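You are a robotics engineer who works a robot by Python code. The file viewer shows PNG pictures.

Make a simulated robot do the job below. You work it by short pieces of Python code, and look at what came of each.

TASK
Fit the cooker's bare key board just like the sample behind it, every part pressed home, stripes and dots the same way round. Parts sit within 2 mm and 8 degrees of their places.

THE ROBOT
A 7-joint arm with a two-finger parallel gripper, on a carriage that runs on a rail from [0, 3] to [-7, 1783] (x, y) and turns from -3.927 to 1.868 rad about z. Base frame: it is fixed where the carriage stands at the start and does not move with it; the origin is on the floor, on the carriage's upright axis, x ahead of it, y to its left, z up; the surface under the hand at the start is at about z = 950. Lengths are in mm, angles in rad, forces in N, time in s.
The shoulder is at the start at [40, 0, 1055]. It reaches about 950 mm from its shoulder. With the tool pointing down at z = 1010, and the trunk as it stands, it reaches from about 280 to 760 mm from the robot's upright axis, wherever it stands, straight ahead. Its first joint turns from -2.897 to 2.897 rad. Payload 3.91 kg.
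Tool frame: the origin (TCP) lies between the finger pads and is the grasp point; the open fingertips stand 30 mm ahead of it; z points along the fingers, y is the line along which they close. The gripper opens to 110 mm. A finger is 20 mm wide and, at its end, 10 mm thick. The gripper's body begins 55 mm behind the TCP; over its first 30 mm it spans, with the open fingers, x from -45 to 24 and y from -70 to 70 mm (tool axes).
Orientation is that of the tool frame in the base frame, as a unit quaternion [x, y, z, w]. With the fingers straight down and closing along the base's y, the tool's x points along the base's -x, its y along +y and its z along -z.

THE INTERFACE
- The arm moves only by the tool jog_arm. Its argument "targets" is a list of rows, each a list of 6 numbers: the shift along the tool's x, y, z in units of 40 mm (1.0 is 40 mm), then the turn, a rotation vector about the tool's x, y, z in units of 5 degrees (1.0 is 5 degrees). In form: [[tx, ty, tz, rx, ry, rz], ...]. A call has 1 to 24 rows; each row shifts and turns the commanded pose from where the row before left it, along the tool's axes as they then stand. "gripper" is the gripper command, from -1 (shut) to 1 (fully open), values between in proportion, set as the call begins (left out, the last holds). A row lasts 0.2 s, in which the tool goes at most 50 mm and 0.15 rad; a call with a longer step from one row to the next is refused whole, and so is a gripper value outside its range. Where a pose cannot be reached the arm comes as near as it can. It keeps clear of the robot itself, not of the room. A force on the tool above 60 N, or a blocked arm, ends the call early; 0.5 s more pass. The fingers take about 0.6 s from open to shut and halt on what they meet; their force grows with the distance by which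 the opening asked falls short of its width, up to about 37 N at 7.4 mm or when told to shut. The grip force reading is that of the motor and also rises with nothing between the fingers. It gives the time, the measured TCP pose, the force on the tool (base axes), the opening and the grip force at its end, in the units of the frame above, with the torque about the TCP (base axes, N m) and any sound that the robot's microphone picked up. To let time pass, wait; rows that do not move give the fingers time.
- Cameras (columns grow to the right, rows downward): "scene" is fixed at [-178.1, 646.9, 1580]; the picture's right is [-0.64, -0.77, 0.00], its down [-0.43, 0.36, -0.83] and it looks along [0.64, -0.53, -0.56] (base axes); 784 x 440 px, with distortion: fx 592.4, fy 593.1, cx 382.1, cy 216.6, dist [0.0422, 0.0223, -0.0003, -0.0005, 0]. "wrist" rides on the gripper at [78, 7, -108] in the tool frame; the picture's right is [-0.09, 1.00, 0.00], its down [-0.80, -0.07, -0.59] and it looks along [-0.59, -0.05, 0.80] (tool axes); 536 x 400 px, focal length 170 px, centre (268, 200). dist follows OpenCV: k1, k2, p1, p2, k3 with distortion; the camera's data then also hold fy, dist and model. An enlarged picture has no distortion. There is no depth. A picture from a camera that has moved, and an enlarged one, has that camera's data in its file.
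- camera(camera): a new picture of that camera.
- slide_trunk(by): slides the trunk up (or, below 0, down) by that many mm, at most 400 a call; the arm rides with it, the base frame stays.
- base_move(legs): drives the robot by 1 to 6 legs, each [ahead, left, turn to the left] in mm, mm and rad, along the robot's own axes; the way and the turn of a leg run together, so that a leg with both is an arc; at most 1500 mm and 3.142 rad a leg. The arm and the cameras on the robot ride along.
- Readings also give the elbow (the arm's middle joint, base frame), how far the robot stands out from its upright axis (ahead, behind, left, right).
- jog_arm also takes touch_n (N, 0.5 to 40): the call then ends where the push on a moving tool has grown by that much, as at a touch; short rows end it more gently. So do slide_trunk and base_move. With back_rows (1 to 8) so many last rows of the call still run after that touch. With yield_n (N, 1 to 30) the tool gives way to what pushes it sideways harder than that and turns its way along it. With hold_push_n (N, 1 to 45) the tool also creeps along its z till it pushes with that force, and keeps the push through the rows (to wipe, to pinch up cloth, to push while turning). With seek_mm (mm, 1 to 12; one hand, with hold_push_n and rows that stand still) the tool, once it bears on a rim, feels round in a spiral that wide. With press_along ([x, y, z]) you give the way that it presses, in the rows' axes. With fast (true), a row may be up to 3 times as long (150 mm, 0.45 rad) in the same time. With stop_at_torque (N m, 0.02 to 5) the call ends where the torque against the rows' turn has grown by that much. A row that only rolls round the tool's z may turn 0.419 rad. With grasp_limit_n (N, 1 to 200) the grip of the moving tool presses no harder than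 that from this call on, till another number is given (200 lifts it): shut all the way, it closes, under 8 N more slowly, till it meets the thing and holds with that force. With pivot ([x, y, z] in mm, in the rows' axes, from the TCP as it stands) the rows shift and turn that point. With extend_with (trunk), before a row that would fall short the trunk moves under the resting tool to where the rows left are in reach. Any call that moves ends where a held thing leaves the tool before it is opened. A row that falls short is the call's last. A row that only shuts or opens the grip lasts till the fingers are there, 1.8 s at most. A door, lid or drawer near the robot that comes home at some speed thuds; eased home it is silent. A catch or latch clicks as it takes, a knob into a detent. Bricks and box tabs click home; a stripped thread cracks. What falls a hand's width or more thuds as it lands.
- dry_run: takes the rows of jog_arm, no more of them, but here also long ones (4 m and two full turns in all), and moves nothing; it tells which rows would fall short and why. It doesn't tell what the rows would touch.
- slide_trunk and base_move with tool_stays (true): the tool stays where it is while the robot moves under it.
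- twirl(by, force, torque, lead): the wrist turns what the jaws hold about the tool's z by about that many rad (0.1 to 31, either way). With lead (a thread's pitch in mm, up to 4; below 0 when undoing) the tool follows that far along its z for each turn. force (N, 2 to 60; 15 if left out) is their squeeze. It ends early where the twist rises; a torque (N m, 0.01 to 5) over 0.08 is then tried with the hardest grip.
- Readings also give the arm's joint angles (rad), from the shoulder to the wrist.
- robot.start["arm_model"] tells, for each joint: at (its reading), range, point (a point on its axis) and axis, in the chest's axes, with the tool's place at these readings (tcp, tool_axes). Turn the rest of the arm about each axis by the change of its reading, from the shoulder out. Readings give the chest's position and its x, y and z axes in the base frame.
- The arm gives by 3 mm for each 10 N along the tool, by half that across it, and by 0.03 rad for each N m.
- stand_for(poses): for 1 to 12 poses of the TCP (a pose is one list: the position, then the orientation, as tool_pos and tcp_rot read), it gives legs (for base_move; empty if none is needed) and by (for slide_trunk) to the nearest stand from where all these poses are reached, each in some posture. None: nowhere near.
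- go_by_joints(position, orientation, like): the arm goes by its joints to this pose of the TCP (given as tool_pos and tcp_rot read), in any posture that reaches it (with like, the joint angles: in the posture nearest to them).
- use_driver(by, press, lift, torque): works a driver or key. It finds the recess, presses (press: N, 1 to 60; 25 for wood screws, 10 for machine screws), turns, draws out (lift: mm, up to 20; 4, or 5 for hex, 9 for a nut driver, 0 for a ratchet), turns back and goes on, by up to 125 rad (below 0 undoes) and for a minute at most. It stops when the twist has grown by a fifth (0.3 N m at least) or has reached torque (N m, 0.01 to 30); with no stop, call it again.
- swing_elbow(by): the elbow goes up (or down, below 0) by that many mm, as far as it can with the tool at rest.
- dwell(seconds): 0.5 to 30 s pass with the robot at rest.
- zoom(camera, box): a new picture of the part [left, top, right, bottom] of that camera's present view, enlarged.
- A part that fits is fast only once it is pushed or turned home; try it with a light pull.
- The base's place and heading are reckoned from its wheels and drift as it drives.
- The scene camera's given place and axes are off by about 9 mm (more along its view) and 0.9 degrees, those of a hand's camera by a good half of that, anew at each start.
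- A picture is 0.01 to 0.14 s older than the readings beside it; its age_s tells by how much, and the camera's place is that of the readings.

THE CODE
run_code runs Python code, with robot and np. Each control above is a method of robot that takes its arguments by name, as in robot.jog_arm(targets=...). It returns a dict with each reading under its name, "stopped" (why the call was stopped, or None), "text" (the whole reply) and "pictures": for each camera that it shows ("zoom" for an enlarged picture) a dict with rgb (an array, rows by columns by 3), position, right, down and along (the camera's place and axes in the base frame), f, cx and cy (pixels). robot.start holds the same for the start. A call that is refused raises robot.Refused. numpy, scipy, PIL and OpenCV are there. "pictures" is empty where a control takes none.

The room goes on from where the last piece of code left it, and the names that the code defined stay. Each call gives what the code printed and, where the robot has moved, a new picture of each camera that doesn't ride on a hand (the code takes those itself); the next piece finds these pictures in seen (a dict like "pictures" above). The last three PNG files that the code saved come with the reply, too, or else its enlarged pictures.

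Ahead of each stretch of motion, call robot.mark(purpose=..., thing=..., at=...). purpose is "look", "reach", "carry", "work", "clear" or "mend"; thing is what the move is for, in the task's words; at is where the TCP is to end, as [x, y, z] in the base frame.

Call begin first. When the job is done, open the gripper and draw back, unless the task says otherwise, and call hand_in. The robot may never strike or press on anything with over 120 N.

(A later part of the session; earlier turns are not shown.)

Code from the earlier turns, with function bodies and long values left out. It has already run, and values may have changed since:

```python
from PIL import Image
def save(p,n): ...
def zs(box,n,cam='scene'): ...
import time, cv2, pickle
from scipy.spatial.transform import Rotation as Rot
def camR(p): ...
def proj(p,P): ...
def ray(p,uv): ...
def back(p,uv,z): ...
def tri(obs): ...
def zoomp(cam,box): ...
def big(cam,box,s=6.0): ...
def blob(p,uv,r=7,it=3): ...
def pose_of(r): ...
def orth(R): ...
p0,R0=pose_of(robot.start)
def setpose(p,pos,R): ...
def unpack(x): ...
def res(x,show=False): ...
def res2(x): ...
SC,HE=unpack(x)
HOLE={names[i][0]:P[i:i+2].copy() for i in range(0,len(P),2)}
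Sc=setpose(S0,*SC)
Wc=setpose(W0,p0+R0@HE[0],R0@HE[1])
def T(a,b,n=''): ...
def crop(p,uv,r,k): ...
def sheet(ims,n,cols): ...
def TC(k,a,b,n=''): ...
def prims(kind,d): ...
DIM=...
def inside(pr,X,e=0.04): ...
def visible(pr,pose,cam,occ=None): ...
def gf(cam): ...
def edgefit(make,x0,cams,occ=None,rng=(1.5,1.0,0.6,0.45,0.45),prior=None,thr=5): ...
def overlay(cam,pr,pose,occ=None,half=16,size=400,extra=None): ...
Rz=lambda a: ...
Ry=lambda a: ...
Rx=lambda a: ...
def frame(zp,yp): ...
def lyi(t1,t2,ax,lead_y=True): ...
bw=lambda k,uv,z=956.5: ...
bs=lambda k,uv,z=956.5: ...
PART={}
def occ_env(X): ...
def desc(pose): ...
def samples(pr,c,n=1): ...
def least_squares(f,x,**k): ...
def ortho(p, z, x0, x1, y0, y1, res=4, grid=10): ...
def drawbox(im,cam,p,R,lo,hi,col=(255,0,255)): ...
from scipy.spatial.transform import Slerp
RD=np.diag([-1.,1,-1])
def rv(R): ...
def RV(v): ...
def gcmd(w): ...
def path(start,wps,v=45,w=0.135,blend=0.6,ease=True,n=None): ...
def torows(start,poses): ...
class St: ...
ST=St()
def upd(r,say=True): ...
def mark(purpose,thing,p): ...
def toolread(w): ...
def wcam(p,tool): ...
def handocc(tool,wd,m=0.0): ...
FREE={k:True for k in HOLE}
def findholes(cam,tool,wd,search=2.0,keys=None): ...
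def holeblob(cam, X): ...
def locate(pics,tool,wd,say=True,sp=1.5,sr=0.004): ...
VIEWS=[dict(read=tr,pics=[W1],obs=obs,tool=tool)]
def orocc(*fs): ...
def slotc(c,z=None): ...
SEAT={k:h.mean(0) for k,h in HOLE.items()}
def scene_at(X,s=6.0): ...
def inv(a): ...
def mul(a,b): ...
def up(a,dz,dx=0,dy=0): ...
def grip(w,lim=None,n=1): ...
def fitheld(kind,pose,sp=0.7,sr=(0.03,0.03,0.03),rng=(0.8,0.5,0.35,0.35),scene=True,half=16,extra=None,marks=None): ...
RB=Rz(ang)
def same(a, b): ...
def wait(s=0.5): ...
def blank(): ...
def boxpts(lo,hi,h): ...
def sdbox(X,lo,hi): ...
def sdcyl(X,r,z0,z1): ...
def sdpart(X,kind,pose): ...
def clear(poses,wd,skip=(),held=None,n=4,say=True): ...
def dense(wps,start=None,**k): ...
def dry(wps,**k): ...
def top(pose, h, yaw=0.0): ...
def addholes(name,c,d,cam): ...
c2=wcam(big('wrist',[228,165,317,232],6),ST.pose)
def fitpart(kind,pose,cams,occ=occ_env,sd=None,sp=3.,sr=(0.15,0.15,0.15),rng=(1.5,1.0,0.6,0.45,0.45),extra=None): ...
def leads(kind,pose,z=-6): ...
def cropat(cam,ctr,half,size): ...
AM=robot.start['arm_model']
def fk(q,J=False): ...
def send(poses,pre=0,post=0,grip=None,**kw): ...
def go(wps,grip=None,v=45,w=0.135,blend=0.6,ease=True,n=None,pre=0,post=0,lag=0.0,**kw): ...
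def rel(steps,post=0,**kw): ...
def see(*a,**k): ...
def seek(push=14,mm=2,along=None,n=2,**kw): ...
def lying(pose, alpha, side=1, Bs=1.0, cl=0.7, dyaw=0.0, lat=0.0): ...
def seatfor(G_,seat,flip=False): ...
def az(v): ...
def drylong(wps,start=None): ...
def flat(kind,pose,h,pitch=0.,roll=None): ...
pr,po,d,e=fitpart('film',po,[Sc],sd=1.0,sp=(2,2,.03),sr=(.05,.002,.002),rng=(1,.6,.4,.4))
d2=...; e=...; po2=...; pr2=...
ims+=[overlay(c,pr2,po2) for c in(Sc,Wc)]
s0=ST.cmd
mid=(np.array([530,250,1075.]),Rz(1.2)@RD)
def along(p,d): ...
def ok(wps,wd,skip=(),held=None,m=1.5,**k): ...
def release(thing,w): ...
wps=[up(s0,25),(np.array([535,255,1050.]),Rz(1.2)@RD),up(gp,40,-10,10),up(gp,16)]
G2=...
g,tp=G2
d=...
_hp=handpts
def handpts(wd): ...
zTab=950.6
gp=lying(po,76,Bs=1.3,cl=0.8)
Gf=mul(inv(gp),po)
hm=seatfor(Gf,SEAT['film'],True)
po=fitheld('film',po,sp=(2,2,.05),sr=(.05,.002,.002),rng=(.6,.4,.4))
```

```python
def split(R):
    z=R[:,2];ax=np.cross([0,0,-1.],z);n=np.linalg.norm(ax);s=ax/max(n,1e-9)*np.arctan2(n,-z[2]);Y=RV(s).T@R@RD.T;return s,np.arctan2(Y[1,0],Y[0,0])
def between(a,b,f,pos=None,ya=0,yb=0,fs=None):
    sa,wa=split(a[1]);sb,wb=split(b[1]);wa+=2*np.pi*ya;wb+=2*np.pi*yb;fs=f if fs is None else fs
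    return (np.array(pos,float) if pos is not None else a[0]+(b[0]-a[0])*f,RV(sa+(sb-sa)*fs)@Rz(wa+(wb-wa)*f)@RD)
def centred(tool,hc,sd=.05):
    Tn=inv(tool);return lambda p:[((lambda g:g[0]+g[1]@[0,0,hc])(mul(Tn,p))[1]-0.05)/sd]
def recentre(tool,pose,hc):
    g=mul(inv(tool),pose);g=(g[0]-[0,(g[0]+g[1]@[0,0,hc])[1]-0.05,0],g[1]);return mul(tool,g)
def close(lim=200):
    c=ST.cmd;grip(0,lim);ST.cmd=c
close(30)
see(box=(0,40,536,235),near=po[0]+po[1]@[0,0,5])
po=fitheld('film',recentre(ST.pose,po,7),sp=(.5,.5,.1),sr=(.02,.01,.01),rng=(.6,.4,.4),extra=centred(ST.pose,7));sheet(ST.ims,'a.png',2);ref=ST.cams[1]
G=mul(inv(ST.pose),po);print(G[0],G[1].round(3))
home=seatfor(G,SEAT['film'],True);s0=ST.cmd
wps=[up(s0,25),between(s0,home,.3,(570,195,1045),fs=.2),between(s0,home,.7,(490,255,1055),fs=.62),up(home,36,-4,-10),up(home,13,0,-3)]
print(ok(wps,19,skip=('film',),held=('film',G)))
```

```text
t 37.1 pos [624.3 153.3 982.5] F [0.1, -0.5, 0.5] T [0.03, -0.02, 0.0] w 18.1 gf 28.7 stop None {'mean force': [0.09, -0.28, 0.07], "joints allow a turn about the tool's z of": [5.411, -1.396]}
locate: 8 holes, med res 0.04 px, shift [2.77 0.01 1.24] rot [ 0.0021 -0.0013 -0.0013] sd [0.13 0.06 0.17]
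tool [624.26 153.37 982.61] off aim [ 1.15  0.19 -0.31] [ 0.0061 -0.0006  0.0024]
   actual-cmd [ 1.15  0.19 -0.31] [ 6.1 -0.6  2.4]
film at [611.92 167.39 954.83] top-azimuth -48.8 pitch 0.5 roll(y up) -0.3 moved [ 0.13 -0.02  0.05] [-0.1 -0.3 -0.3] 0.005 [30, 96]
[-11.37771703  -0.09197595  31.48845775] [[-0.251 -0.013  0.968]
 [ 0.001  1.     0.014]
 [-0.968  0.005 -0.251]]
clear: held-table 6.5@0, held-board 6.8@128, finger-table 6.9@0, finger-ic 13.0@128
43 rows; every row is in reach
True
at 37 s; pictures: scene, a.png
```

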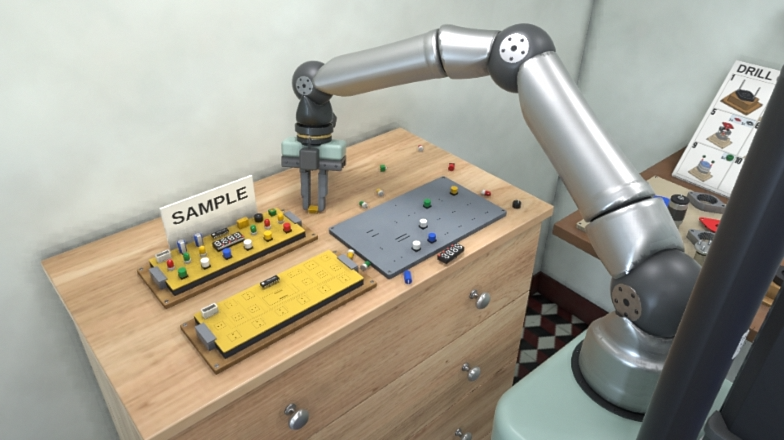

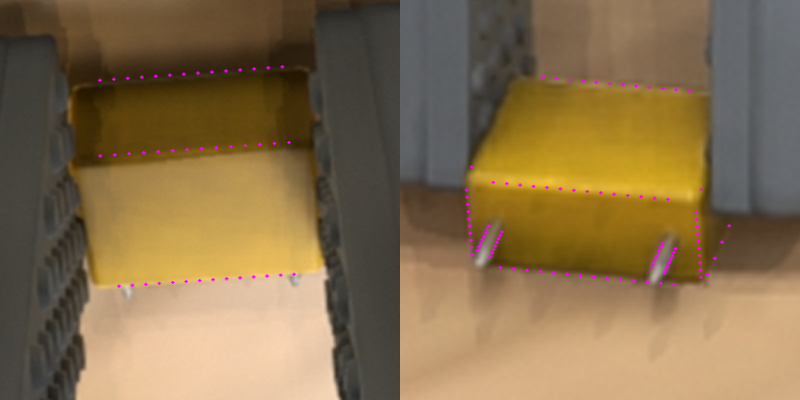

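```python
QR=np.array(AM['range'])
def track(poses,q=None):
    q=np.array(q if q is not None else ST.r['joint angles'],float);out=[]
    for p,R in poses:
        for it in range(30):
            (pp,RR),J,pts=fk(q,True);e=np.r_[(p-pp)/300,rv(R@RR.T)];J=J.copy();J[:3]/=300
            if np.linalg.norm(e)<1e-4: break
            dq=J.T@np.linalg.solve(J@J.T+1e-4*np.eye(6),e);q=q+dq*min(1,0.2/abs(dq).max())
        out.append(q.copy())
    return np.array(out)
def branch(a,b):
    d=split(b[1])[1]-split(a[1])[1];return -int(np.round(d/(2*np.pi)))
print(np.degrees(split(s0[1])[1]),np.degrees(split(home[1])[1]),branch(s0,home))
yb=branch(s0,home)
wps=[up(s0,25),between(s0,home,.3,(570,195,1045),yb=yb,fs=.2),between(s0,home,.7,(490,255,1055),yb=yb,fs=.62),up(home,36,-4,-10),up(home,13,0,-3)]
print(ok(wps,19,skip=('film',),held=('film',G)))
print(track(path(s0,wps)).round(2))
```

```text
131.88446385658125 -179.2117943051121 1
clear: held-table 6.7@0, held-board 6.8@47, finger-table 7.1@0, finger-ic 13.0@47
16 rows; every row is in reach
True
[[ 0.27  0.87  0.84  1.27 -0.41  1.31 -1.8 ]
 [ 0.29  0.79  0.87  1.38 -0.43  1.22 -1.82]
 [ 0.31  0.71  0.9   1.5  -0.46  1.11 -1.83]
 [ 0.33  0.62  0.93  1.61 -0.5   1.   -1.84]
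 [ 0.32  0.54  0.93  1.72 -0.56  0.88 -1.81]
 [ 0.29  0.46  0.91  1.82 -0.65  0.77 -1.74]
 [ 0.23  0.38  0.87  1.92 -0.76  0.66 -1.65]
 [ 0.14  0.31  0.8   2.01 -0.93  0.58 -1.5 ]
 [ 0.03  0.25  0.72  2.09 -1.16  0.53 -1.28]
 [-0.08  0.22  0.67  2.16 -1.44  0.56 -1.02]
 [-0.16  0.24  0.66  2.23 -1.67  0.68 -0.8 ]
 [-0.23  0.27  0.66  2.28 -1.84  0.84 -0.66]
 [-0.3   0.33  0.66  2.32 -1.94  1.03 -0.58]
 [-0.38  0.4   0.65  2.35 -2.02  1.22 -0.53]
 [-0.44  0.47  0.62  2.36 -2.07  1.35 -0.5 ]
 [-0.45  0.52  0.61  2.35 -2.09  1.38 -0.48]]
at 37 s; pictures: scene
```

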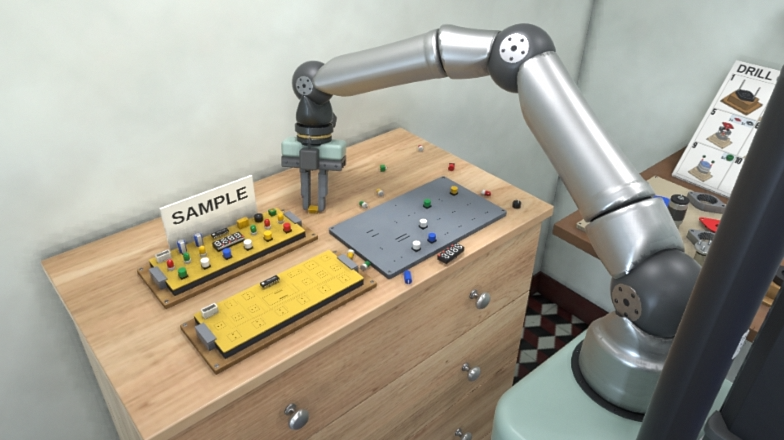

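```python
wps[-1]=up(home,15,0,-2)
mark('carry','yellow film capacitor',home[0]);go(wps,v=40,w=0.12,post=2);print(ST.r['joint angles'])
see(box=(60,100,480,235),near=mul(ST.pose,G)[0]);po=mul(ST.pose,G)
def mixim(ref,cam,size=400):
    b_=same(ref,cam).mean(2);a_=ref['rgb'].mean(2);return cv2.resize(np.dstack([a_,b_,b_]).astype(np.uint8)[100:300,168:368],(size,size))
po2=fitheld('film',po,sp=.3,sr=(.01,.01,.02),rng=(.6,.4,.4),extra=centred(ST.pose,7),marks=np.vstack([leads('film',po),HOLE['film']]),half=20)
sheet(ST.ims+[mixim(ref,ST.cams[1])],'a.png',3);print(po[0]-SEAT['film']);save(ST.cams[0],'b.png')
```

```text
t 41.2 pos [ 433.4  298.  1006.5] F [0.1, -0.5, -0.4] T [-0.04, 0.0, -0.01] w 18.1 gf 28.7 stop None {'mean force': [0.54, 0.62, -0.31], "joints allow a turn about the tool's z of": [4.014, -2.618]}
[-0.44, 0.531, 0.625, 2.34, -2.094, 1.389, -0.483]
locate: 14 holes, med res 0.03 px, shift [0.08 2.08 2.8 ] rot [-0.0003  0.0009 -0.0002] sd [0.06 0.03 0.03]
tool [ 434.15  299.42 1007.05] off aim [ 1.23 -0.38 -1.27] [-0.0022 -0.0023 -0.003 ]
   actual-cmd [ 1.23 -0.38 -1.27] [-2.2 -2.3 -3. ]
film at [462.25 299.12 988.21] yaw -179.3 tilt [-4.1  0.3] moved [ 0.44 -0.07  0.03] [-0.2 -3.9  0.6] 0.004 [42, 21]
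[ 1.27345372 -2.50141741 13.84089201]
at 41 s; pictures: scene, a.png, b.png
```

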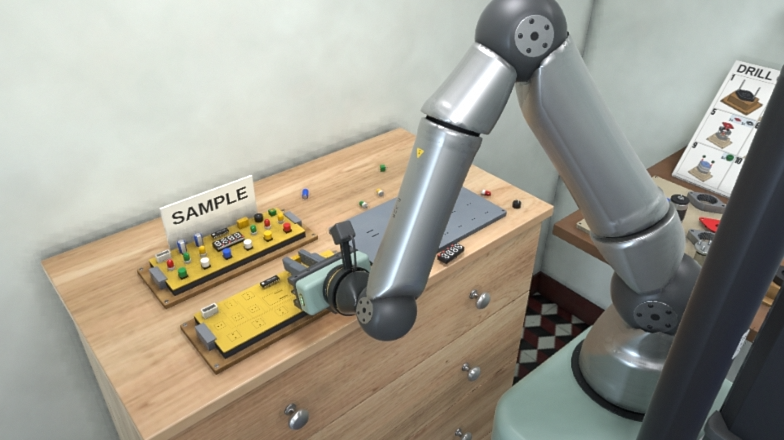

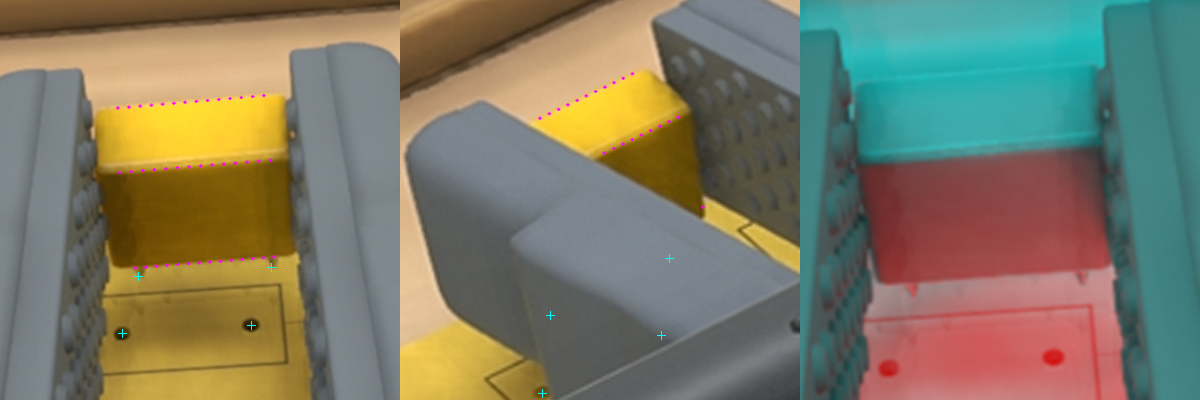

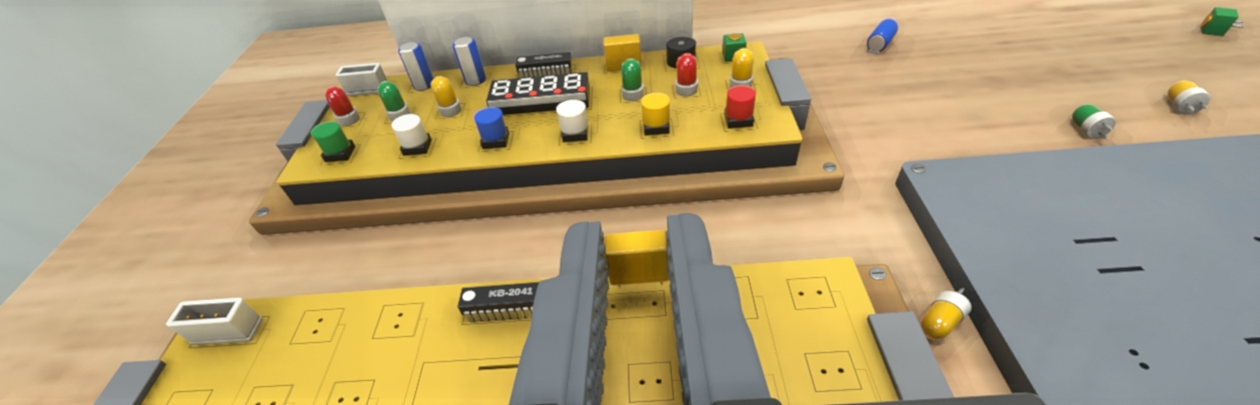

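```python
def tiperr(kind,G_,seat):
    po=mul(ST.pose,G_);return po[0]-6*po[1][:,2]-seat
def settle(kind,G_,seat,home,h=1.5,box=(60,100,480,235),tol=0.65,tries=2):
    e=ST.pose[0]-ST.cmd[0];er=rv(ST.pose[1]@ST.cmd[1].T)
    tg=(home[0]+[0,0,6+h]-0.5*e,RV(-0.3*er)@home[1]);go([tg],v=8,w=0.04,post=2);ST.aim=up(home,6+h)
    for i in range(tries+1):
        see(box=box,say=False);d=tiperr(kind,G_,seat);print('  tips off',np.round(d,2),'sd',ST.r['ft_force'])
        if np.hypot(*d[:2])<tol or i==tries: break
        rel([(-d[0],-d[1],min(0.3,1.1-d[2]))],post=2)
    return d
d=settle('film',G,SEAT['film'],home,tries=1)
po=mul(ST.pose,G);c=wcam(big('wrist',[224,130,313,197],6),ST.pose)
sheet([overlay(c,prims('film',DIM['film']),po,half=16,size=500,extra=np.vstack([leads('film',po),HOLE['film']])),cv2.resize(scene_at(np.array([380,300,975.]))['rgb'],None,fx=1.1,fy=1.1)],'a.png',2)
```

```text
t 42.3 pos [ 433.8  302.1 1000.1] F [0.5, -0.1, 1.6] T [0.0, -0.02, 0.03] w 18.1 gf 28.8 stop None {'mean force': [0.59, 0.02, 0.84], "joints allow a turn about the tool's z of": [4.014, -2.618]}
   actual-cmd [ 1.03 -0.21 -1.26] [-1.9 -2.8 -2.7]
  tips off [ 0.47 -0.1   0.99] sd [0.5, -0.1, 1.6]
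at 42 s; pictures: scene, a.png
```

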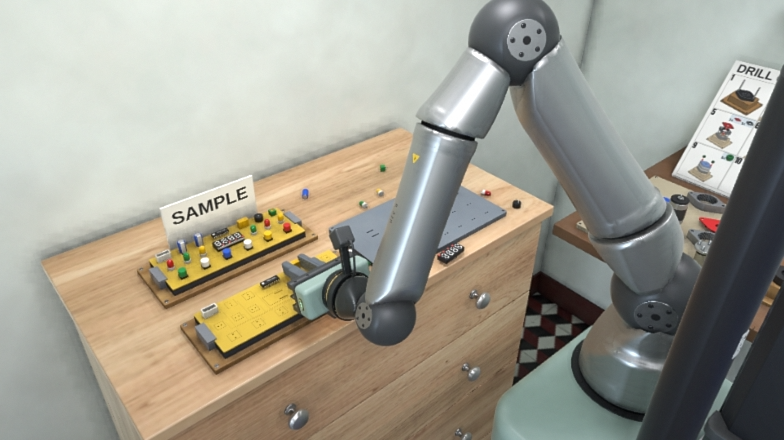

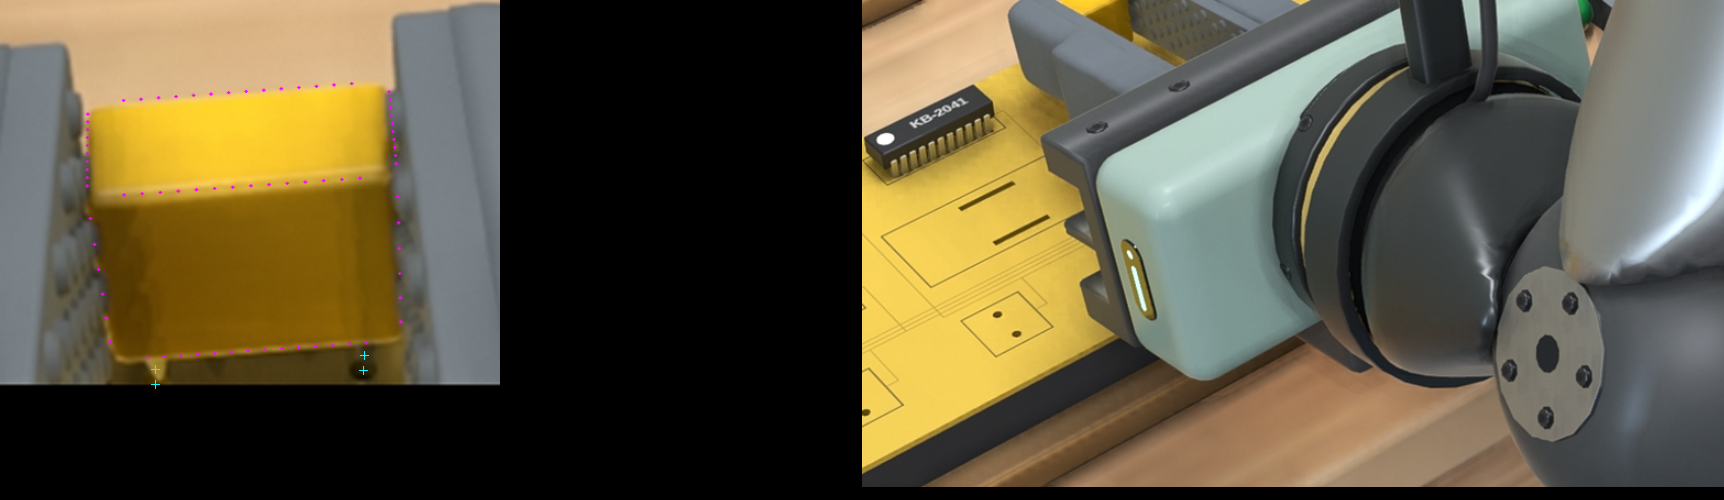

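```python
def insert(thing,kind,G_,key,d,box=(60,100,480,235),over=2.2,touch=14,seat=None):
    seat=SEAT[key] if seat is None else seat
    mark('work',thing,ST.pose[0]-[0,0,d[2]+6]);D=d[2]+6+over
    r=rel([(-.7*d[0],-.7*d[1],-0.8),(0,0,-1.5)]+[(0,0,-(D-2.3)/3)]*3,post=2,touch_n=touch)
    if key in FREE: FREE[key]=False
    see(box=box,near=seat+[0,0,5],say=False);po=mul(ST.pose,G_);print('  seat off',np.round(po[0]-seat,2),desc(po),r.get('heard'))
    return r,po
r,po=insert('yellow film capacitor','film',G,'film',d)
sheet([overlay(ST.cams[1],prims('film',DIM['film']),po,half=16),mixim(ref,ST.cams[1])],'a.png',2)
```

```text
t 43.9 pos [433.6 302.6 991.8] F [-1.6, -0.4, 6.1] T [0.0, -0.17, 0.1] w 18.1 gf 28.4 stop None {'mean force': [-0.7, -0.16, 5.82], "joints allow a turn about the tool's z of": [3.84, -2.618], 'heard': 'snap'}
   actual-cmd [ 1.11 -0.25  1.08] [-1.8 -8.9 -3.2]
  seat off [ 0.32 -0.07  0.31] at [460.86 301.63 974.65] yaw -179.9 tilt [-0.5  0.1] snap
at 44 s; pictures: scene, a.png
```

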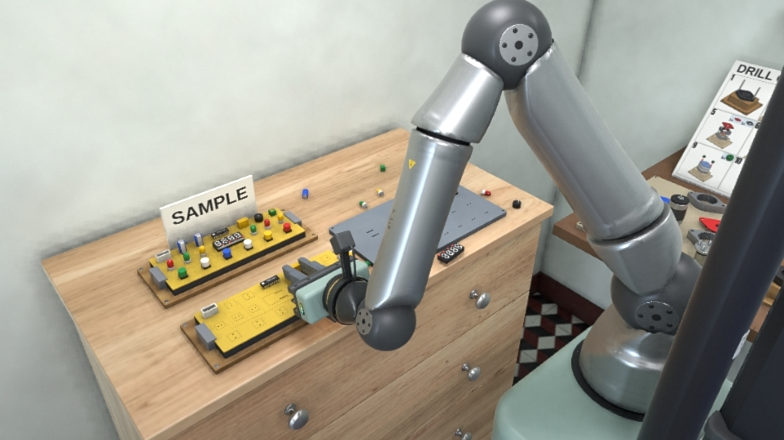

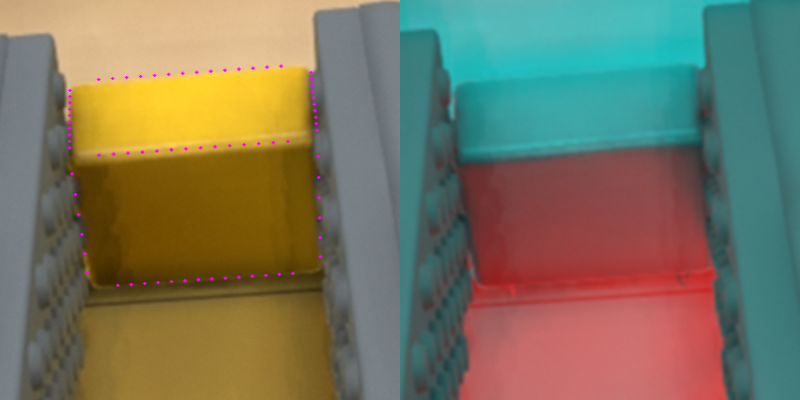

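```python
rel([(0,0,-1.0),(0,0,-0.8)],post=2)
see(box=(60,100,480,235),near=SEAT['film']+[0,0,5],say=False);po=mul(ST.pose,G);print(np.round(po[0]-SEAT['film'],2),desc(po))
sheet([overlay(ST.cams[1],prims('film',DIM['film']),po,half=16),mixim(ref,ST.cams[1])],'a.png',2)
```

```text
t 44.8 pos [433.  301.6 993.1] F [-2.4, 1.6, 10.1] T [0.08, -0.27, 0.05] w 18.1 gf 28.0 stop None {'mean force': [-1.54, 1.02, 9.78], "joints allow a turn about the tool's z of": [3.84, -2.618]}
   actual-cmd [ 1.03 -0.46  2.62] [  2.9 -13.2  -0.5]
[ 0.32 -0.12  0.16] at [460.85 301.58 974.51] yaw -179.7 tilt [-0.7 -0.2]
at 45 s; pictures: scene, a.png
```

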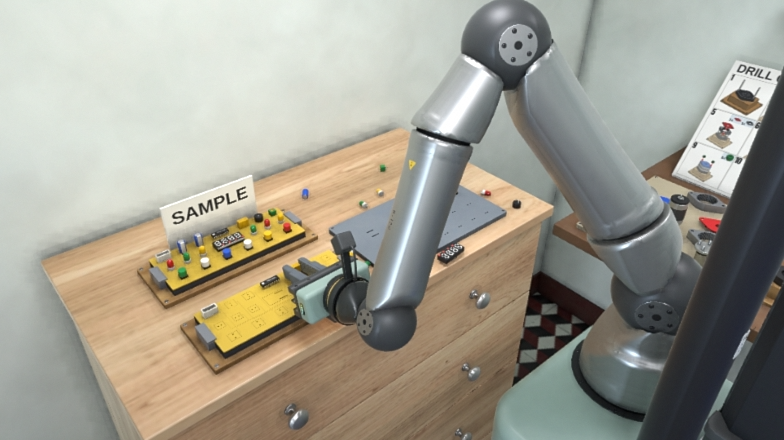

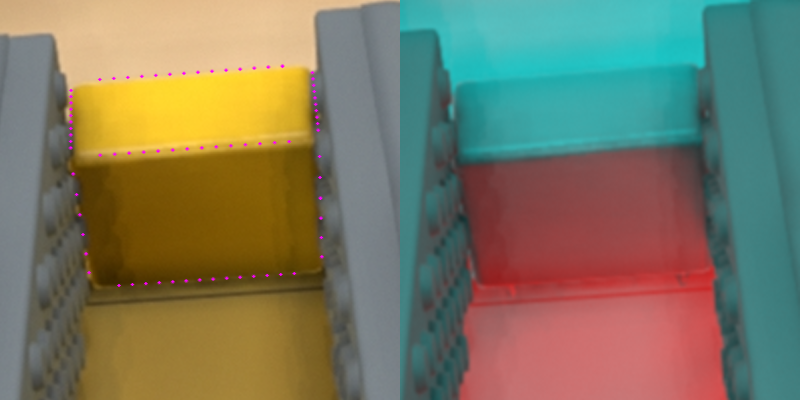

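```python
PART['film'][1]=(SEAT['film']+[.3,-.1,.05],RB);ST.done.append('film')
QH=np.array([-0.44,0.531,0.625,2.34,-2.094,1.389,-0.483])
def ikseed(pose):
    s,y=split(pose[1]);a=np.arctan2(pose[0][1],pose[0][0]-40)
    if np.linalg.norm(s)<0.8:
        j7=(-y+a+np.pi)%(2*np.pi)-np.pi;q=np.array([-a,0.5,0,1.6,0,1.04,j7])
    else: q=QH.copy()
    f=fk(q);dv=rv(f[1].T@pose[1])
    return track([(f[0]+(pose[0]-f[0])*t,f[1]@RV(dv*t)) for t in np.linspace(.1,1,10)],q)[-1]
def transit(a,b,lift=25,drop=25,zc=1050,qa=None,qb=None,n=8,bow=(0,0),ta=(0,0),tb=(0,0)):
    qa=np.array(ST.r['joint angles']) if qa is None else qa;qb=ikseed(b) if qb is None else qb
    A=up(a,lift,*ta);B=up(b,drop,*tb);ea=rv(a[1]@fk(qa)[1].T);eb=rv(b[1]@fk(qb)[1].T);W=[A]
    for f in np.arange(1,n)/n:
        p=A[0]+(B[0]-A[0])*f;k=np.sin(np.pi*f)**0.6;p[2]+=k*max(0,zc-(A[0][2]+B[0][2])/2);p[:2]+=np.sin(np.pi*f)*np.array(bow)
        W.append((p,RV(ea*(1-f)+eb*f)@fk(qa+(qb-qa)*f)[1]))
    return W+[B,b]
def speed(wps):
    for w in(0.135,0.16,0.19,0.22,0.25,0.28,0.32):
        if len(path(ST.cmd,wps,v=42,w=w))<=22: return w
    return 0.32
def travel(wps,wd,skip=(),held=None,m=1.5,run=True,pre=None,grip=None,show=False):
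    w=speed(wps);P_=path(ST.cmd,wps,v=42,w=w);Q=track(P_)
    if show: print(Q.round(2))
    print('w',w,'max joint step',abs(np.diff(Q,axis=0)).max(0).round(2),'end q',Q[-1].round(2))
    good=ok(wps,wd,skip,held,m,v=42,w=w)
    if good and run:
        if pre: pre()
        go(wps,v=42,w=w,post=2,grip=grip,**({'fast':True} if w>0.136 else {}));print('q',ST.r['joint angles'])
    return good
def release(thing,w,unload=0.):
    mark('clear',thing,up(ST.cmd,20)[0]);send([up(ST.cmd,unload)],post=2,grip=w) if unload else send([ST.cmd],grip=w)
c2t=c2
DIM['trim']=[4.9,4.9,10.0]
po=flat('trim',PART['trim'][1],955.6,roll=0)
pr,po,d,e=fitpart('trim',po,[Sc,Wc,c2t],sd=0.3,sp=(2,2,.3),sr=(.05,.002,.002),rng=(1,.6,.4,.4));print(desc(po),d,e)
sheet([overlay(c,pr,po) for c in(Sc,Wc,c2t)],'a.png',3);PART['trim'][1]=po;DIM['trim']=list(d)
gp=lying(po,76,Bs=1.3,cl=0.9)
wps=transit(up(ST.cmd,3.2),up(gp,15),zc=1065)
travel(wps,25,skip=('film',),run=False,show=True)
Ss=setpose(dict(f=592.4,cx=382.1,cy=216.6),*SC);Ws=wcam(dict(f=169.62,cx=268,cy=200),(p0,R0));print('other table corner',tri([(Ss,(554,226)),(Ws,(163,120))]))
```

```text
at [651.71 -41.96 955.76] top-azimuth 60.3 pitch -0.1 roll(y up) 0.1 [5.16350715 5.25645118 9.50863267] (0.008783571734383482, [93, 110, 96])
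[[-0.44  0.52  0.63  2.34 -2.08  1.39 -0.48]
 [-0.42  0.5   0.65  2.29 -1.96  1.4  -0.42]
 [-0.4   0.49  0.66  2.22 -1.82  1.43 -0.31]
 [-0.38  0.5   0.66  2.15 -1.7   1.47 -0.2 ]
 [-0.36  0.52  0.65  2.07 -1.6   1.52 -0.07]
 [-0.33  0.53  0.64  2.   -1.51  1.55  0.05]
 [-0.31  0.55  0.62  1.92 -1.42  1.58  0.19]
 [-0.29  0.57  0.6   1.84 -1.34  1.61  0.33]
 [-0.26  0.59  0.57  1.76 -1.27  1.63  0.47]
 [-0.24  0.61  0.55  1.68 -1.19  1.65  0.62]
 [-0.21  0.63  0.52  1.6  -1.12  1.67  0.77]
 [-0.18  0.65  0.49  1.53 -1.04  1.67  0.92]
 [-0.15  0.67  0.47  1.46 -0.97  1.68  1.07]
 [-0.12  0.69  0.44  1.39 -0.9   1.67  1.23]
 [-0.09  0.71  0.41  1.32 -0.82  1.66  1.38]
 [-0.05  0.72  0.39  1.26 -0.75  1.64  1.54]
 [-0.02  0.74  0.36  1.21 -0.67  1.62  1.7 ]
 [ 0.02  0.76  0.34  1.17 -0.6   1.58  1.86]
 [ 0.06  0.77  0.32  1.14 -0.52  1.53  2.03]
 [ 0.1   0.78  0.3   1.12 -0.45  1.46  2.19]
 [ 0.12  0.8   0.28  1.14 -0.41  1.39  2.29]
 [ 0.13  0.81  0.28  1.16 -0.41  1.36  2.3 ]]
w 0.25 max joint step [0.04 0.03 0.03 0.08 0.14 0.07 0.16] end q [ 0.13  0.81  0.28  1.16 -0.41  1.36  2.3 ]
clear: finger-board 5.0@0, finger-ic 5.3@0, body-holder 10.7@0, finger-trim 10.7@65
22 rows; every row is in reach
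other table corner (array([ 421.6177035 , -354.34729459,  790.77804551]), [np.float64(1.0725455740314698), np.float64(1.0725455740314067)])
at 45 s; pictures: scene, a.png
```

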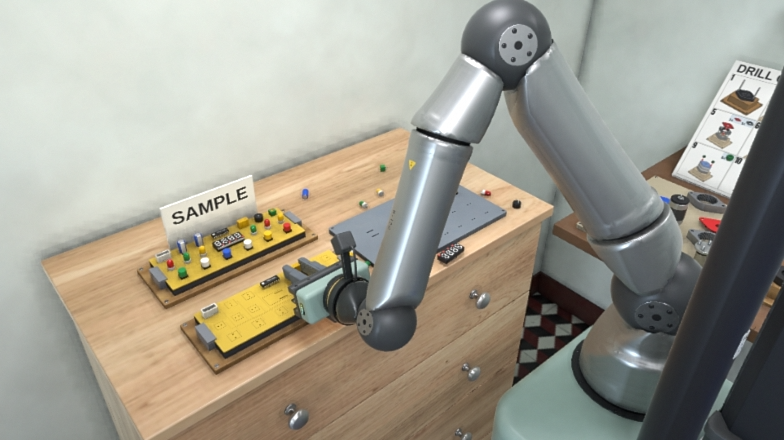

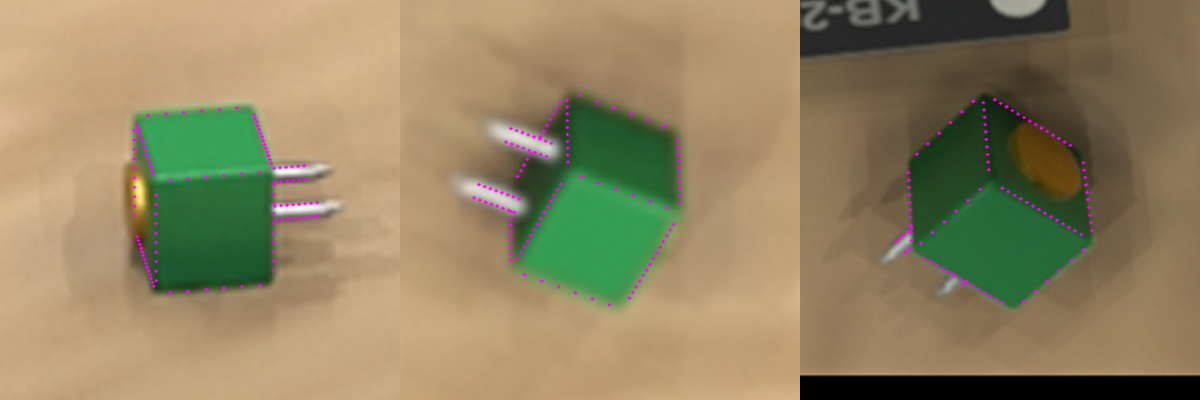

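```python
def path(start,wps,v=45,w=0.135,blend=0.6,ease=True,n=None):
    K=[start]+list(wps);c=[0]
    for a,b in zip(K[:-1],K[1:]): c.append(c[-1]+max(np.linalg.norm(b[0]-a[0])/(b[2] if len(b)>2 else v),np.linalg.norm(rv(a[1].T@b[1]))/w,1e-4))
    c=np.array(c);L=c[-1];sl=Slerp(c,Rot.from_matrix([k[1] for k in K]));Pk=np.array([k[0] for k in K])
    def at(s):
        h=min(blend,s,L-s);ss=np.clip(s+np.linspace(-h,h,9),0,L)
        return np.array([np.interp(ss,c,Pk[:,i]).mean() for i in range(3)]),sl(ss).mean().as_matrix()
    N=n or max(1,int(np.ceil(L+(1.2 if ease and L>0.6 else 0))))
    while True:
        wt=np.ones(N)
        if ease and N>=3: wt[0]=0.5;wt[-1]=0.35;wt[-2]=min(wt[-2],0.8) if N>=5 else wt[-2]
        if n or (wt*L/wt.sum()).max()<=1.08: break
        N+=1
    return [at(min(s,L)) for s in np.cumsum(wt)*L/wt.sum()]
_tr=transit
def transit(*a,**k):
    W=_tr(*a,**k);W[0]=(*W[0],16.);W[-1]=(*W[-1],16.);return W
def go(wps,grip=None,v=45,w=0.135,blend=0.6,ease=True,n=None,pre=0,post=0,**kw):
    ST.aim=tuple(wps[-1][:2]);return send(path(ST.cmd,wps,v,w,blend,ease,n),pre,post,grip,**kw)
c0=ST.cmd;ST.cmd=up(c0,3.2)
wps=transit(ST.cmd,up(gp,15),zc=1065,lift=28,drop=20)
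good=travel(wps,25,run=False);ST.cmd=c0
if good:
    release('yellow film capacitor',25,3.2);mark('reach','green trimmer',gp[0]);travel(wps,25)
    see(box=(0,40,536,235),near=po[0]+po[1]@[0,0,5])
    po=fitheld('trim',po,sp=(2,2,.05),sr=(.05,.002,.002),rng=(1,.6,.4,.4));sc=scene_at(SEAT['film']);sheet(ST.ims+[overlay(sc,prims('film',DIM['film']),PART['film'][1],occ_env)],'a.png',3)
```

```text
w 0.28 max joint step [0.05 0.04 0.03 0.09 0.15 0.07 0.18] end q [ 0.12  0.81  0.28  1.16 -0.41  1.36  2.3 ]
clear: finger-film 2.8@0, finger-board 4.4@0, finger-ic 4.8@0, body-holder 10.6@0
22 rows; every row is in reach
t 45.5 pos [432.3 300.2 993.1] F [-0.3, 0.1, 0.6] T [-0.02, -0.02, 0.0] w 25.0 gf 0.1 stop None {'mean force': [0.35, 0.14, 0.73], "joints allow a turn about the tool's z of": [3.84, -2.618]}
w 0.28 max joint step [0.05 0.04 0.03 0.09 0.15 0.07 0.18] end q [ 0.12  0.81  0.28  1.16 -0.41  1.36  2.29]
clear: finger-film 2.8@0, finger-board 4.4@0, finger-ic 4.8@0, body-holder 10.6@0
22 rows; every row is in reach
t 50.4 pos [662.2 -27.4 998.7] F [-0.3, -0.6, -0.3] T [-0.01, -0.03, 0.0] w 25.0 gf 0.0 stop None {'mean force': [0.13, -0.23, 0.0], "joints allow a turn about the tool's z of": [0.873, -5.585]}
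q [0.113, 0.817, 0.258, 1.14, -0.396, 1.37, 2.283]
locate: 6 holes, med res 0.02 px, shift [0.17 2.68 1.35] rot [ 0.0005  0.0016 -0.0011] sd [0.28 0.22 0.32]
tool [662.38 -27.15 997.46] off aim [ 1.6  -1.07 -0.57] [ 0.001   0.0037 -0.0022]
   actual-cmd [ 1.6  -1.07 -0.57] [ 1.   3.7 -2.2]
trim at [651.62 -41.9  955.88] top-azimuth 59.5 pitch 0.0 roll(y up) 0.1 moved [-0.09  0.05  0.12] [ 0.1 -0.1 -0.7] 0.003 [89, 62]
at 50 s; pictures: scene, a.png
```

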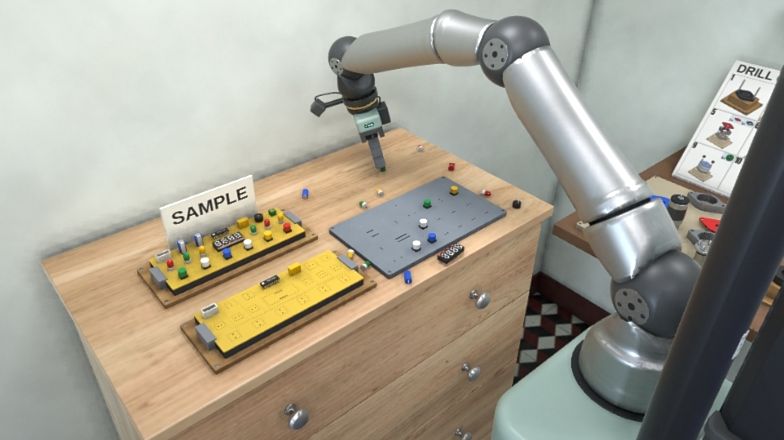

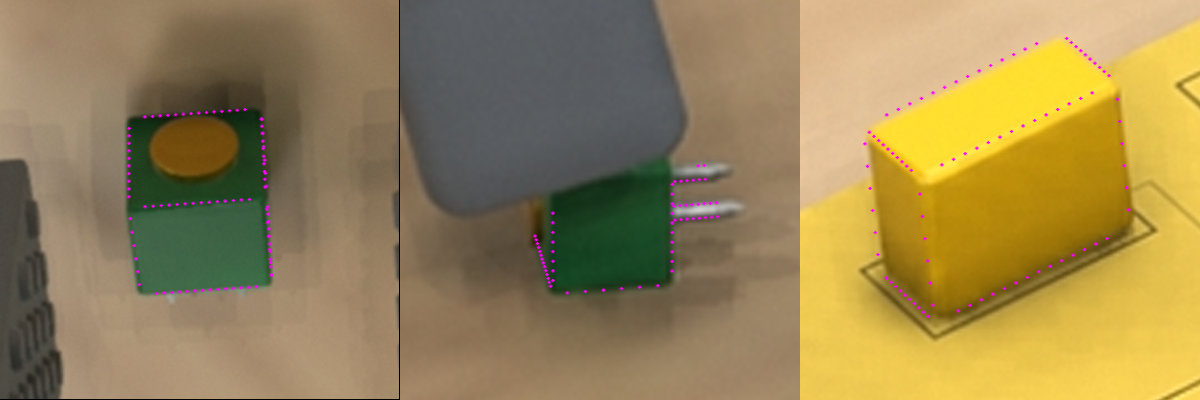

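```python
def comp(tg,k=0.8):
    e=ST.pose[0]-ST.cmd[0];er=rv(ST.pose[1]@ST.cmd[1].T);return (tg[0]-k*e,RV(-0.4*er)@tg[1])
def corners(tool,pose):
    # pad corners A (lowest) and B in the part's frame: s along the part, and height over the table
    C=np.array([[10,0,30],[-10,0,30.]])@tool[1].T+tool[0];Q=(C-pose[0])@pose[1];g=mul(inv(tool),pose)
    return 's %s height %s lateral %.2f'%(Q[:,2].round(2),(C[:,2]-zTab).round(2),(g[0]+g[1]@[0,0,5])[1])
def descend(gp,po,wd,box=(0,40,536,235)):
    tg=comp(gp);go([up(tg,6),tg],v=10,grip=wd,post=2);ST.aim=gp
    see(box=box,near=po[0]+po[1]@[0,0,5]);print(corners(ST.pose,po))
PART['trim'][1]=po;gp=lying(po,76,Bs=1.5,cl=0.8);descend(gp,po,19)
po=fitheld('trim',po,sp=(2,2,.05),sr=(.05,.002,.002),rng=(.6,.4,.4));ims=ST.ims;print(corners(ST.pose,po));sheet(ims,'a.png',2)
```

```text
t 51.5 pos [659.4 -25.9 983.2] F [-0.2, -0.7, 0.0] T [0.0, 0.01, -0.04] w 19.1 gf 0.2 stop None {'mean force': [-0.2, 0.2, 0.57], "joints allow a turn about the tool's z of": [1.396, -5.585]}
locate: 6 holes, med res 0.04 px, shift [0.52 2.85 1.12] rot [-0.0005  0.0015 -0.0017] sd [0.29 0.2  0.29]
tool [660.26 -25.58 982.42] off aim [-0.72  0.43 -0.5 ] [ 0.0061 -0.0005  0.002 ]
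   actual-cmd [ 0.56 -0.43 -0.96] [6.5 0.9 1.1]
s [21.08  1.65] height [0.31 5.03] lateral 0.88
trim at [651.71 -41.92 956.  ] top-azimuth 60.5 pitch 0.1 roll(y up) 0.2 moved [ 0.09 -0.01  0.12] [ 0.  -0.1  1. ] 0.005 [90, 54]
s [21.06  1.63] height [0.31 5.03] lateral 0.88
at 52 s; pictures: scene, a.png
```

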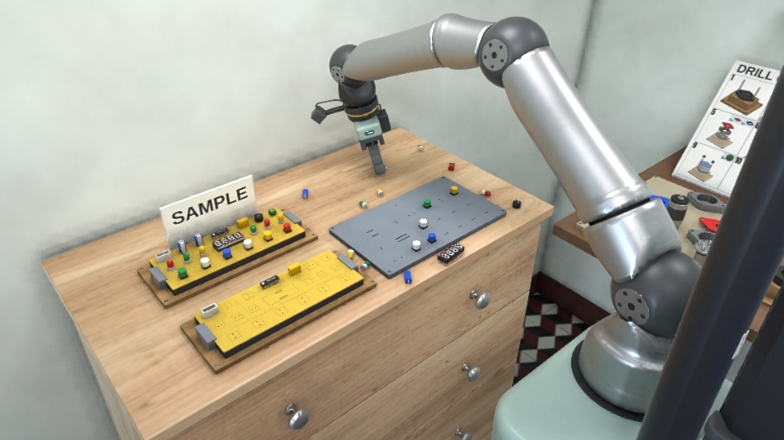

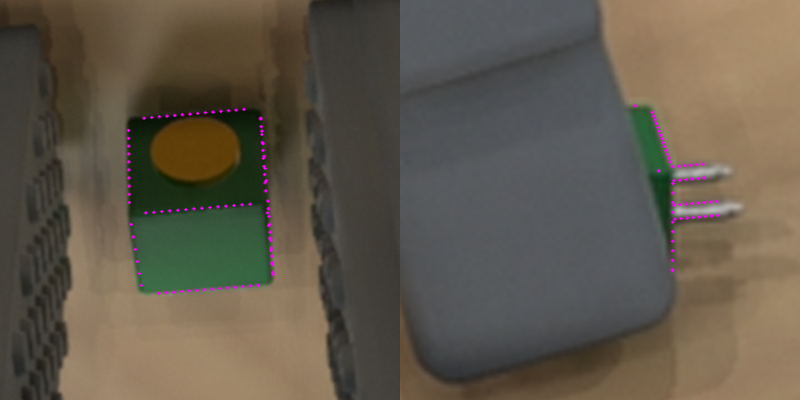

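```python
def squareup(tool,pose):
    # flat faces line up with the pads: part y onto the tool's y
    g=mul(inv(tool),pose);y=g[1][:,1];t=np.array([0,np.sign(y[1]),0]);v=np.cross(y,t);return mul(tool,(g[0],RV(v)@g[1]))
def homeof(G_,seat,want=(1,0,0)):
    c=[seatfor(G_,seat,f) for f in(False,True)];return max(c,key=lambda h:h[1][:,2]@np.array(want,float))
close(30)
see(box=(0,40,536,235),near=po[0]+po[1]@[0,0,5],say=False)
po=fitheld('trim',recentre(ST.pose,squareup(ST.pose,po),5),sp=(.5,.5,.1),sr=(.005,.01,.005),rng=(.6,.4,.4),extra=centred(ST.pose,5));ims=ST.ims;ref=ST.cams[1]
G=mul(inv(ST.pose),po);print(G[0],corners(ST.pose,po))
home=homeof(G,SEAT['trim']);clear([home],11,skip=('trim',))
wps=transit(ST.cmd,up(home,14),zc=1060,lift=25,drop=20)
mark('carry','green trimmer',home[0])
if travel(wps,11,skip=('trim',),held=('trim',G)):
    see(box=(60,100,480,235),near=mul(ST.pose,G)[0],say=False);po=mul(ST.pose,G);print(po[0]-SEAT['trim'])
    ims+=[overlay(ST.cams[1],prims('trim',DIM['trim']),po,extra=np.vstack([leads('trim',po),HOLE['trim']]),half=18),mixim(ref,ST.cams[1])]
sheet(ims,'a.png',4)
```

```text
t 52.4 pos [661.1 -25.5 981.2] F [-0.2, 0.3, -0.1] T [0.01, 0.02, 0.0] w 9.9 gf 28.4 stop None {'mean force': [0.15, 0.01, 0.03], "joints allow a turn about the tool's z of": [1.396, -5.585]}
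   actual-cmd [ 0.65 -0.39 -0.56] [ 2.9 -3.8  1.9]
trim at [651.22 -41.46 956.52] top-azimuth 59.9 pitch 0.8 roll(y up) -0.2 moved [0.09 0.12 0.52] [ 0.8 -0.1  0.2] 0.008 [42, 54]
[-11.60582214   0.06590752  29.90038908] s [20.89  1.53] height [0.71 5.44] lateral 0.05
clear: finger-board 1.5@0, finger-clampR 2.0@0, body-holder 6.6@0, body-board 11.1@0
w 0.28 max joint step [0.04 0.04 0.03 0.09 0.14 0.04 0.17] end q [-0.39  0.44  0.55  2.48 -2.19  1.33 -0.37]
clear: finger-table 4.0@0, held-table 4.1@0, held-board 7.7@65, body-board 14.7@65
22 rows; every row is in reach
t 57.6 pos [ 435.9  243.3 1008.6] F [0.1, -1.0, -0.1] T [0.01, 0.0, 0.0] w 9.9 gf 28.8 stop None {'mean force': [0.18, 0.32, -0.24], "joints allow a turn about the tool's z of": [4.014, -2.793]}
q [-0.384, 0.442, 0.548, 2.475, -2.19, 1.321, -0.368]
   actual-cmd [1.85 0.15 0.36] [ 4.1 -0.7  0.5]
[ 1.86041824  0.23499407 14.42894925]
at 58 s; pictures: scene, a.png
```

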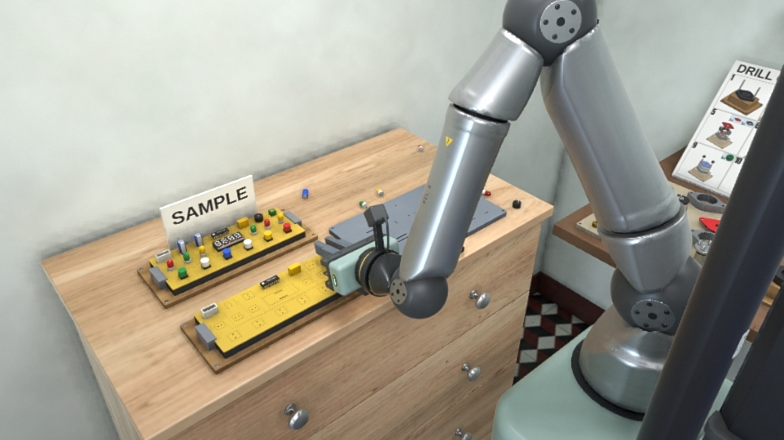

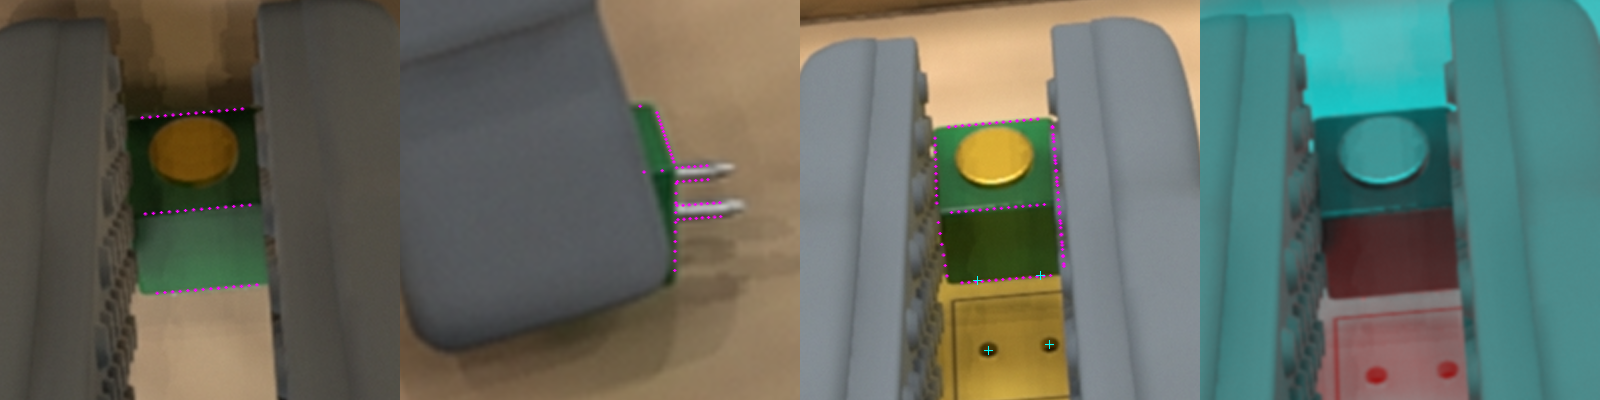

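```python
def settle(kind,G_,seat,home,h=1.5,box=(60,100,480,235),tol=0.65,tries=2):
    go([comp(up(home,6+h))],v=8,w=0.04,post=2);ST.aim=up(home,6+h)
    for i in range(tries+1):
        see(box=box,say=False);d=tiperr(kind,G_,seat);print('  tips off',np.round(d,2))
        if np.hypot(*d[:2])<tol or i==tries: break
        rel([(-d[0],-d[1],float(np.clip(1.1-d[2],-1,0.5)))],post=2)
    return d
d=settle('trim',G,SEAT['trim'],home)
if np.hypot(*d[:2])<0.75:
    r,po=insert('green trimmer','trim',G,'trim',d,over=3.2)
sheet([overlay(ST.cams[-1],prims('trim',DIM['trim']),po,half=16),mixim(ref,ST.cams[-1])],'a.png',2)
```

```text
t 58.6 pos [435.5 243.5 999. ] F [0.1, -0.6, 1.0] T [-0.02, -0.02, -0.03] w 9.9 gf 28.2 stop None {'mean force': [-0.18, -0.49, 0.75], "joints allow a turn about the tool's z of": [4.014, -2.793]}
   actual-cmd [ 3.7  -0.8  -4.46] [-10.9   1.3  -2.2]
  tips off [ 2.18 -1.29 -3.23]
t 59.3 pos [435.6 243.3 996.7] F [4.6, 0.4, -0.1] T [0.02, -0.14, 0.01] w 9.9 gf 28.2 stop None {'mean force': [3.89, -0.34, -0.16], "joints allow a turn about the tool's z of": [4.014, -2.793]}
   actual-cmd [ 6.19 -2.27 -4.84] [ -7.2 -11.9  -4.6]
  tips off [ 2.81 -1.44 -2.77]
t 60.1 pos [433.4 242.9 996.4] F [0.6, 0.8, 0.2] T [-0.02, 0.03, 0.05] w 9.9 gf 28.2 stop None {'mean force': [1.62, -0.59, 0.14], "joints allow a turn about the tool's z of": [3.84, -2.793]}
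   actual-cmd [ 0.98  0.58 -0.51] [1.2 2.5 0.8]
  tips off [-5.56  3.2   1.68]
at 60 s; pictures: scene, a.png
```

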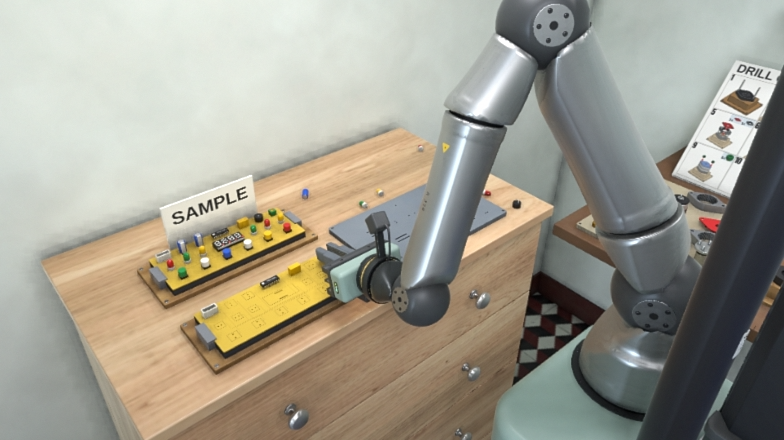

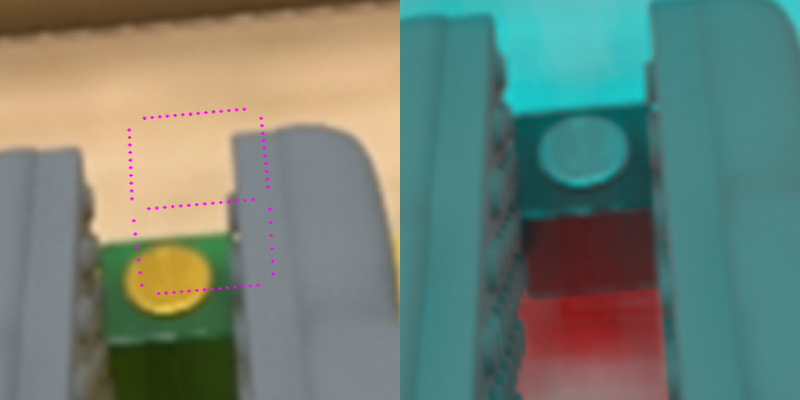

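```python
for v in VIEWS[-5:]:
    f=fk(v['q']);print(np.round(v['tool'][0],1),'fk-vis',np.round(f[0]-v['tool'][0],1),'read-vis',np.round(v['read'][0]-v['tool'][0],1),len(v['obs']),[(o[1],o[2]) for o in v['obs']])
c=ST.cams[0];im=c['rgb'].copy()
for ip,k,i,uv,_ in VIEWS[-1]['obs']: cv2.circle(im,tuple(uv.astype(int).tolist()),6,(255,0,255),1)
Image.fromarray(im).save('a.png')
```

```text
[660.3 -25.5 982.8] fk-vis [ 0.9 -0.4  0.9] read-vis [ 0.5 -3.4  0.6] 6 [('t10', 0), ('t10', 1), ('t11', 0), ('t11', 1), ('t12', 0), ('t12', 1)]
[ 436.6  243.  1007.5] fk-vis [ 0.4 -0.1 -1.6] read-vis [-0.9 -1.5 -2.5] 11 [('cap1', 0), ('cap1', 1), ('cap2', 0), ('cap2', 1), ('t8', 0), ('t10', 0), ('t11', 0), ('t11', 1), ('t12', 0), ('t12', 1), ('trim', 0)]
[437.  241.9 995.9] fk-vis [-1.4  1.5  2.7] read-vis [-2.7  0.2  1.6] 10 [('L4', 0), ('L4', 1), ('L6', 1), ('t8', 0), ('t8', 1), ('t10', 0), ('t11', 0), ('t11', 1), ('t12', 0), ('t12', 1)]
[437.3 241.7 996. ] fk-vis [-2.7  2.6  3.7] read-vis [-2.3  0.7  2.2] 9 [('L4', 1), ('L6', 1), ('t8', 0), ('t8', 1), ('t10', 0), ('t11', 0), ('t11', 1), ('t12', 0), ('t12', 1)]
[ 429.2  246.  1000.8] fk-vis [ 0.5 -0.3 -1.7] read-vis [ 0.5 -1.6 -1.7] 16 [('cap1', 0), ('cap1', 1), ('cap2', 0), ('cap2', 1), ('L3', 0), ('L3', 1), ('L4', 0), ('L4', 1), ('L6', 0), ('t8', 0), ('t8', 1), ('t10', 0), ('t11', 0), ('t11', 1), ('t12', 0), ('t12', 1)]
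at 60 s; pictures: a.png
```

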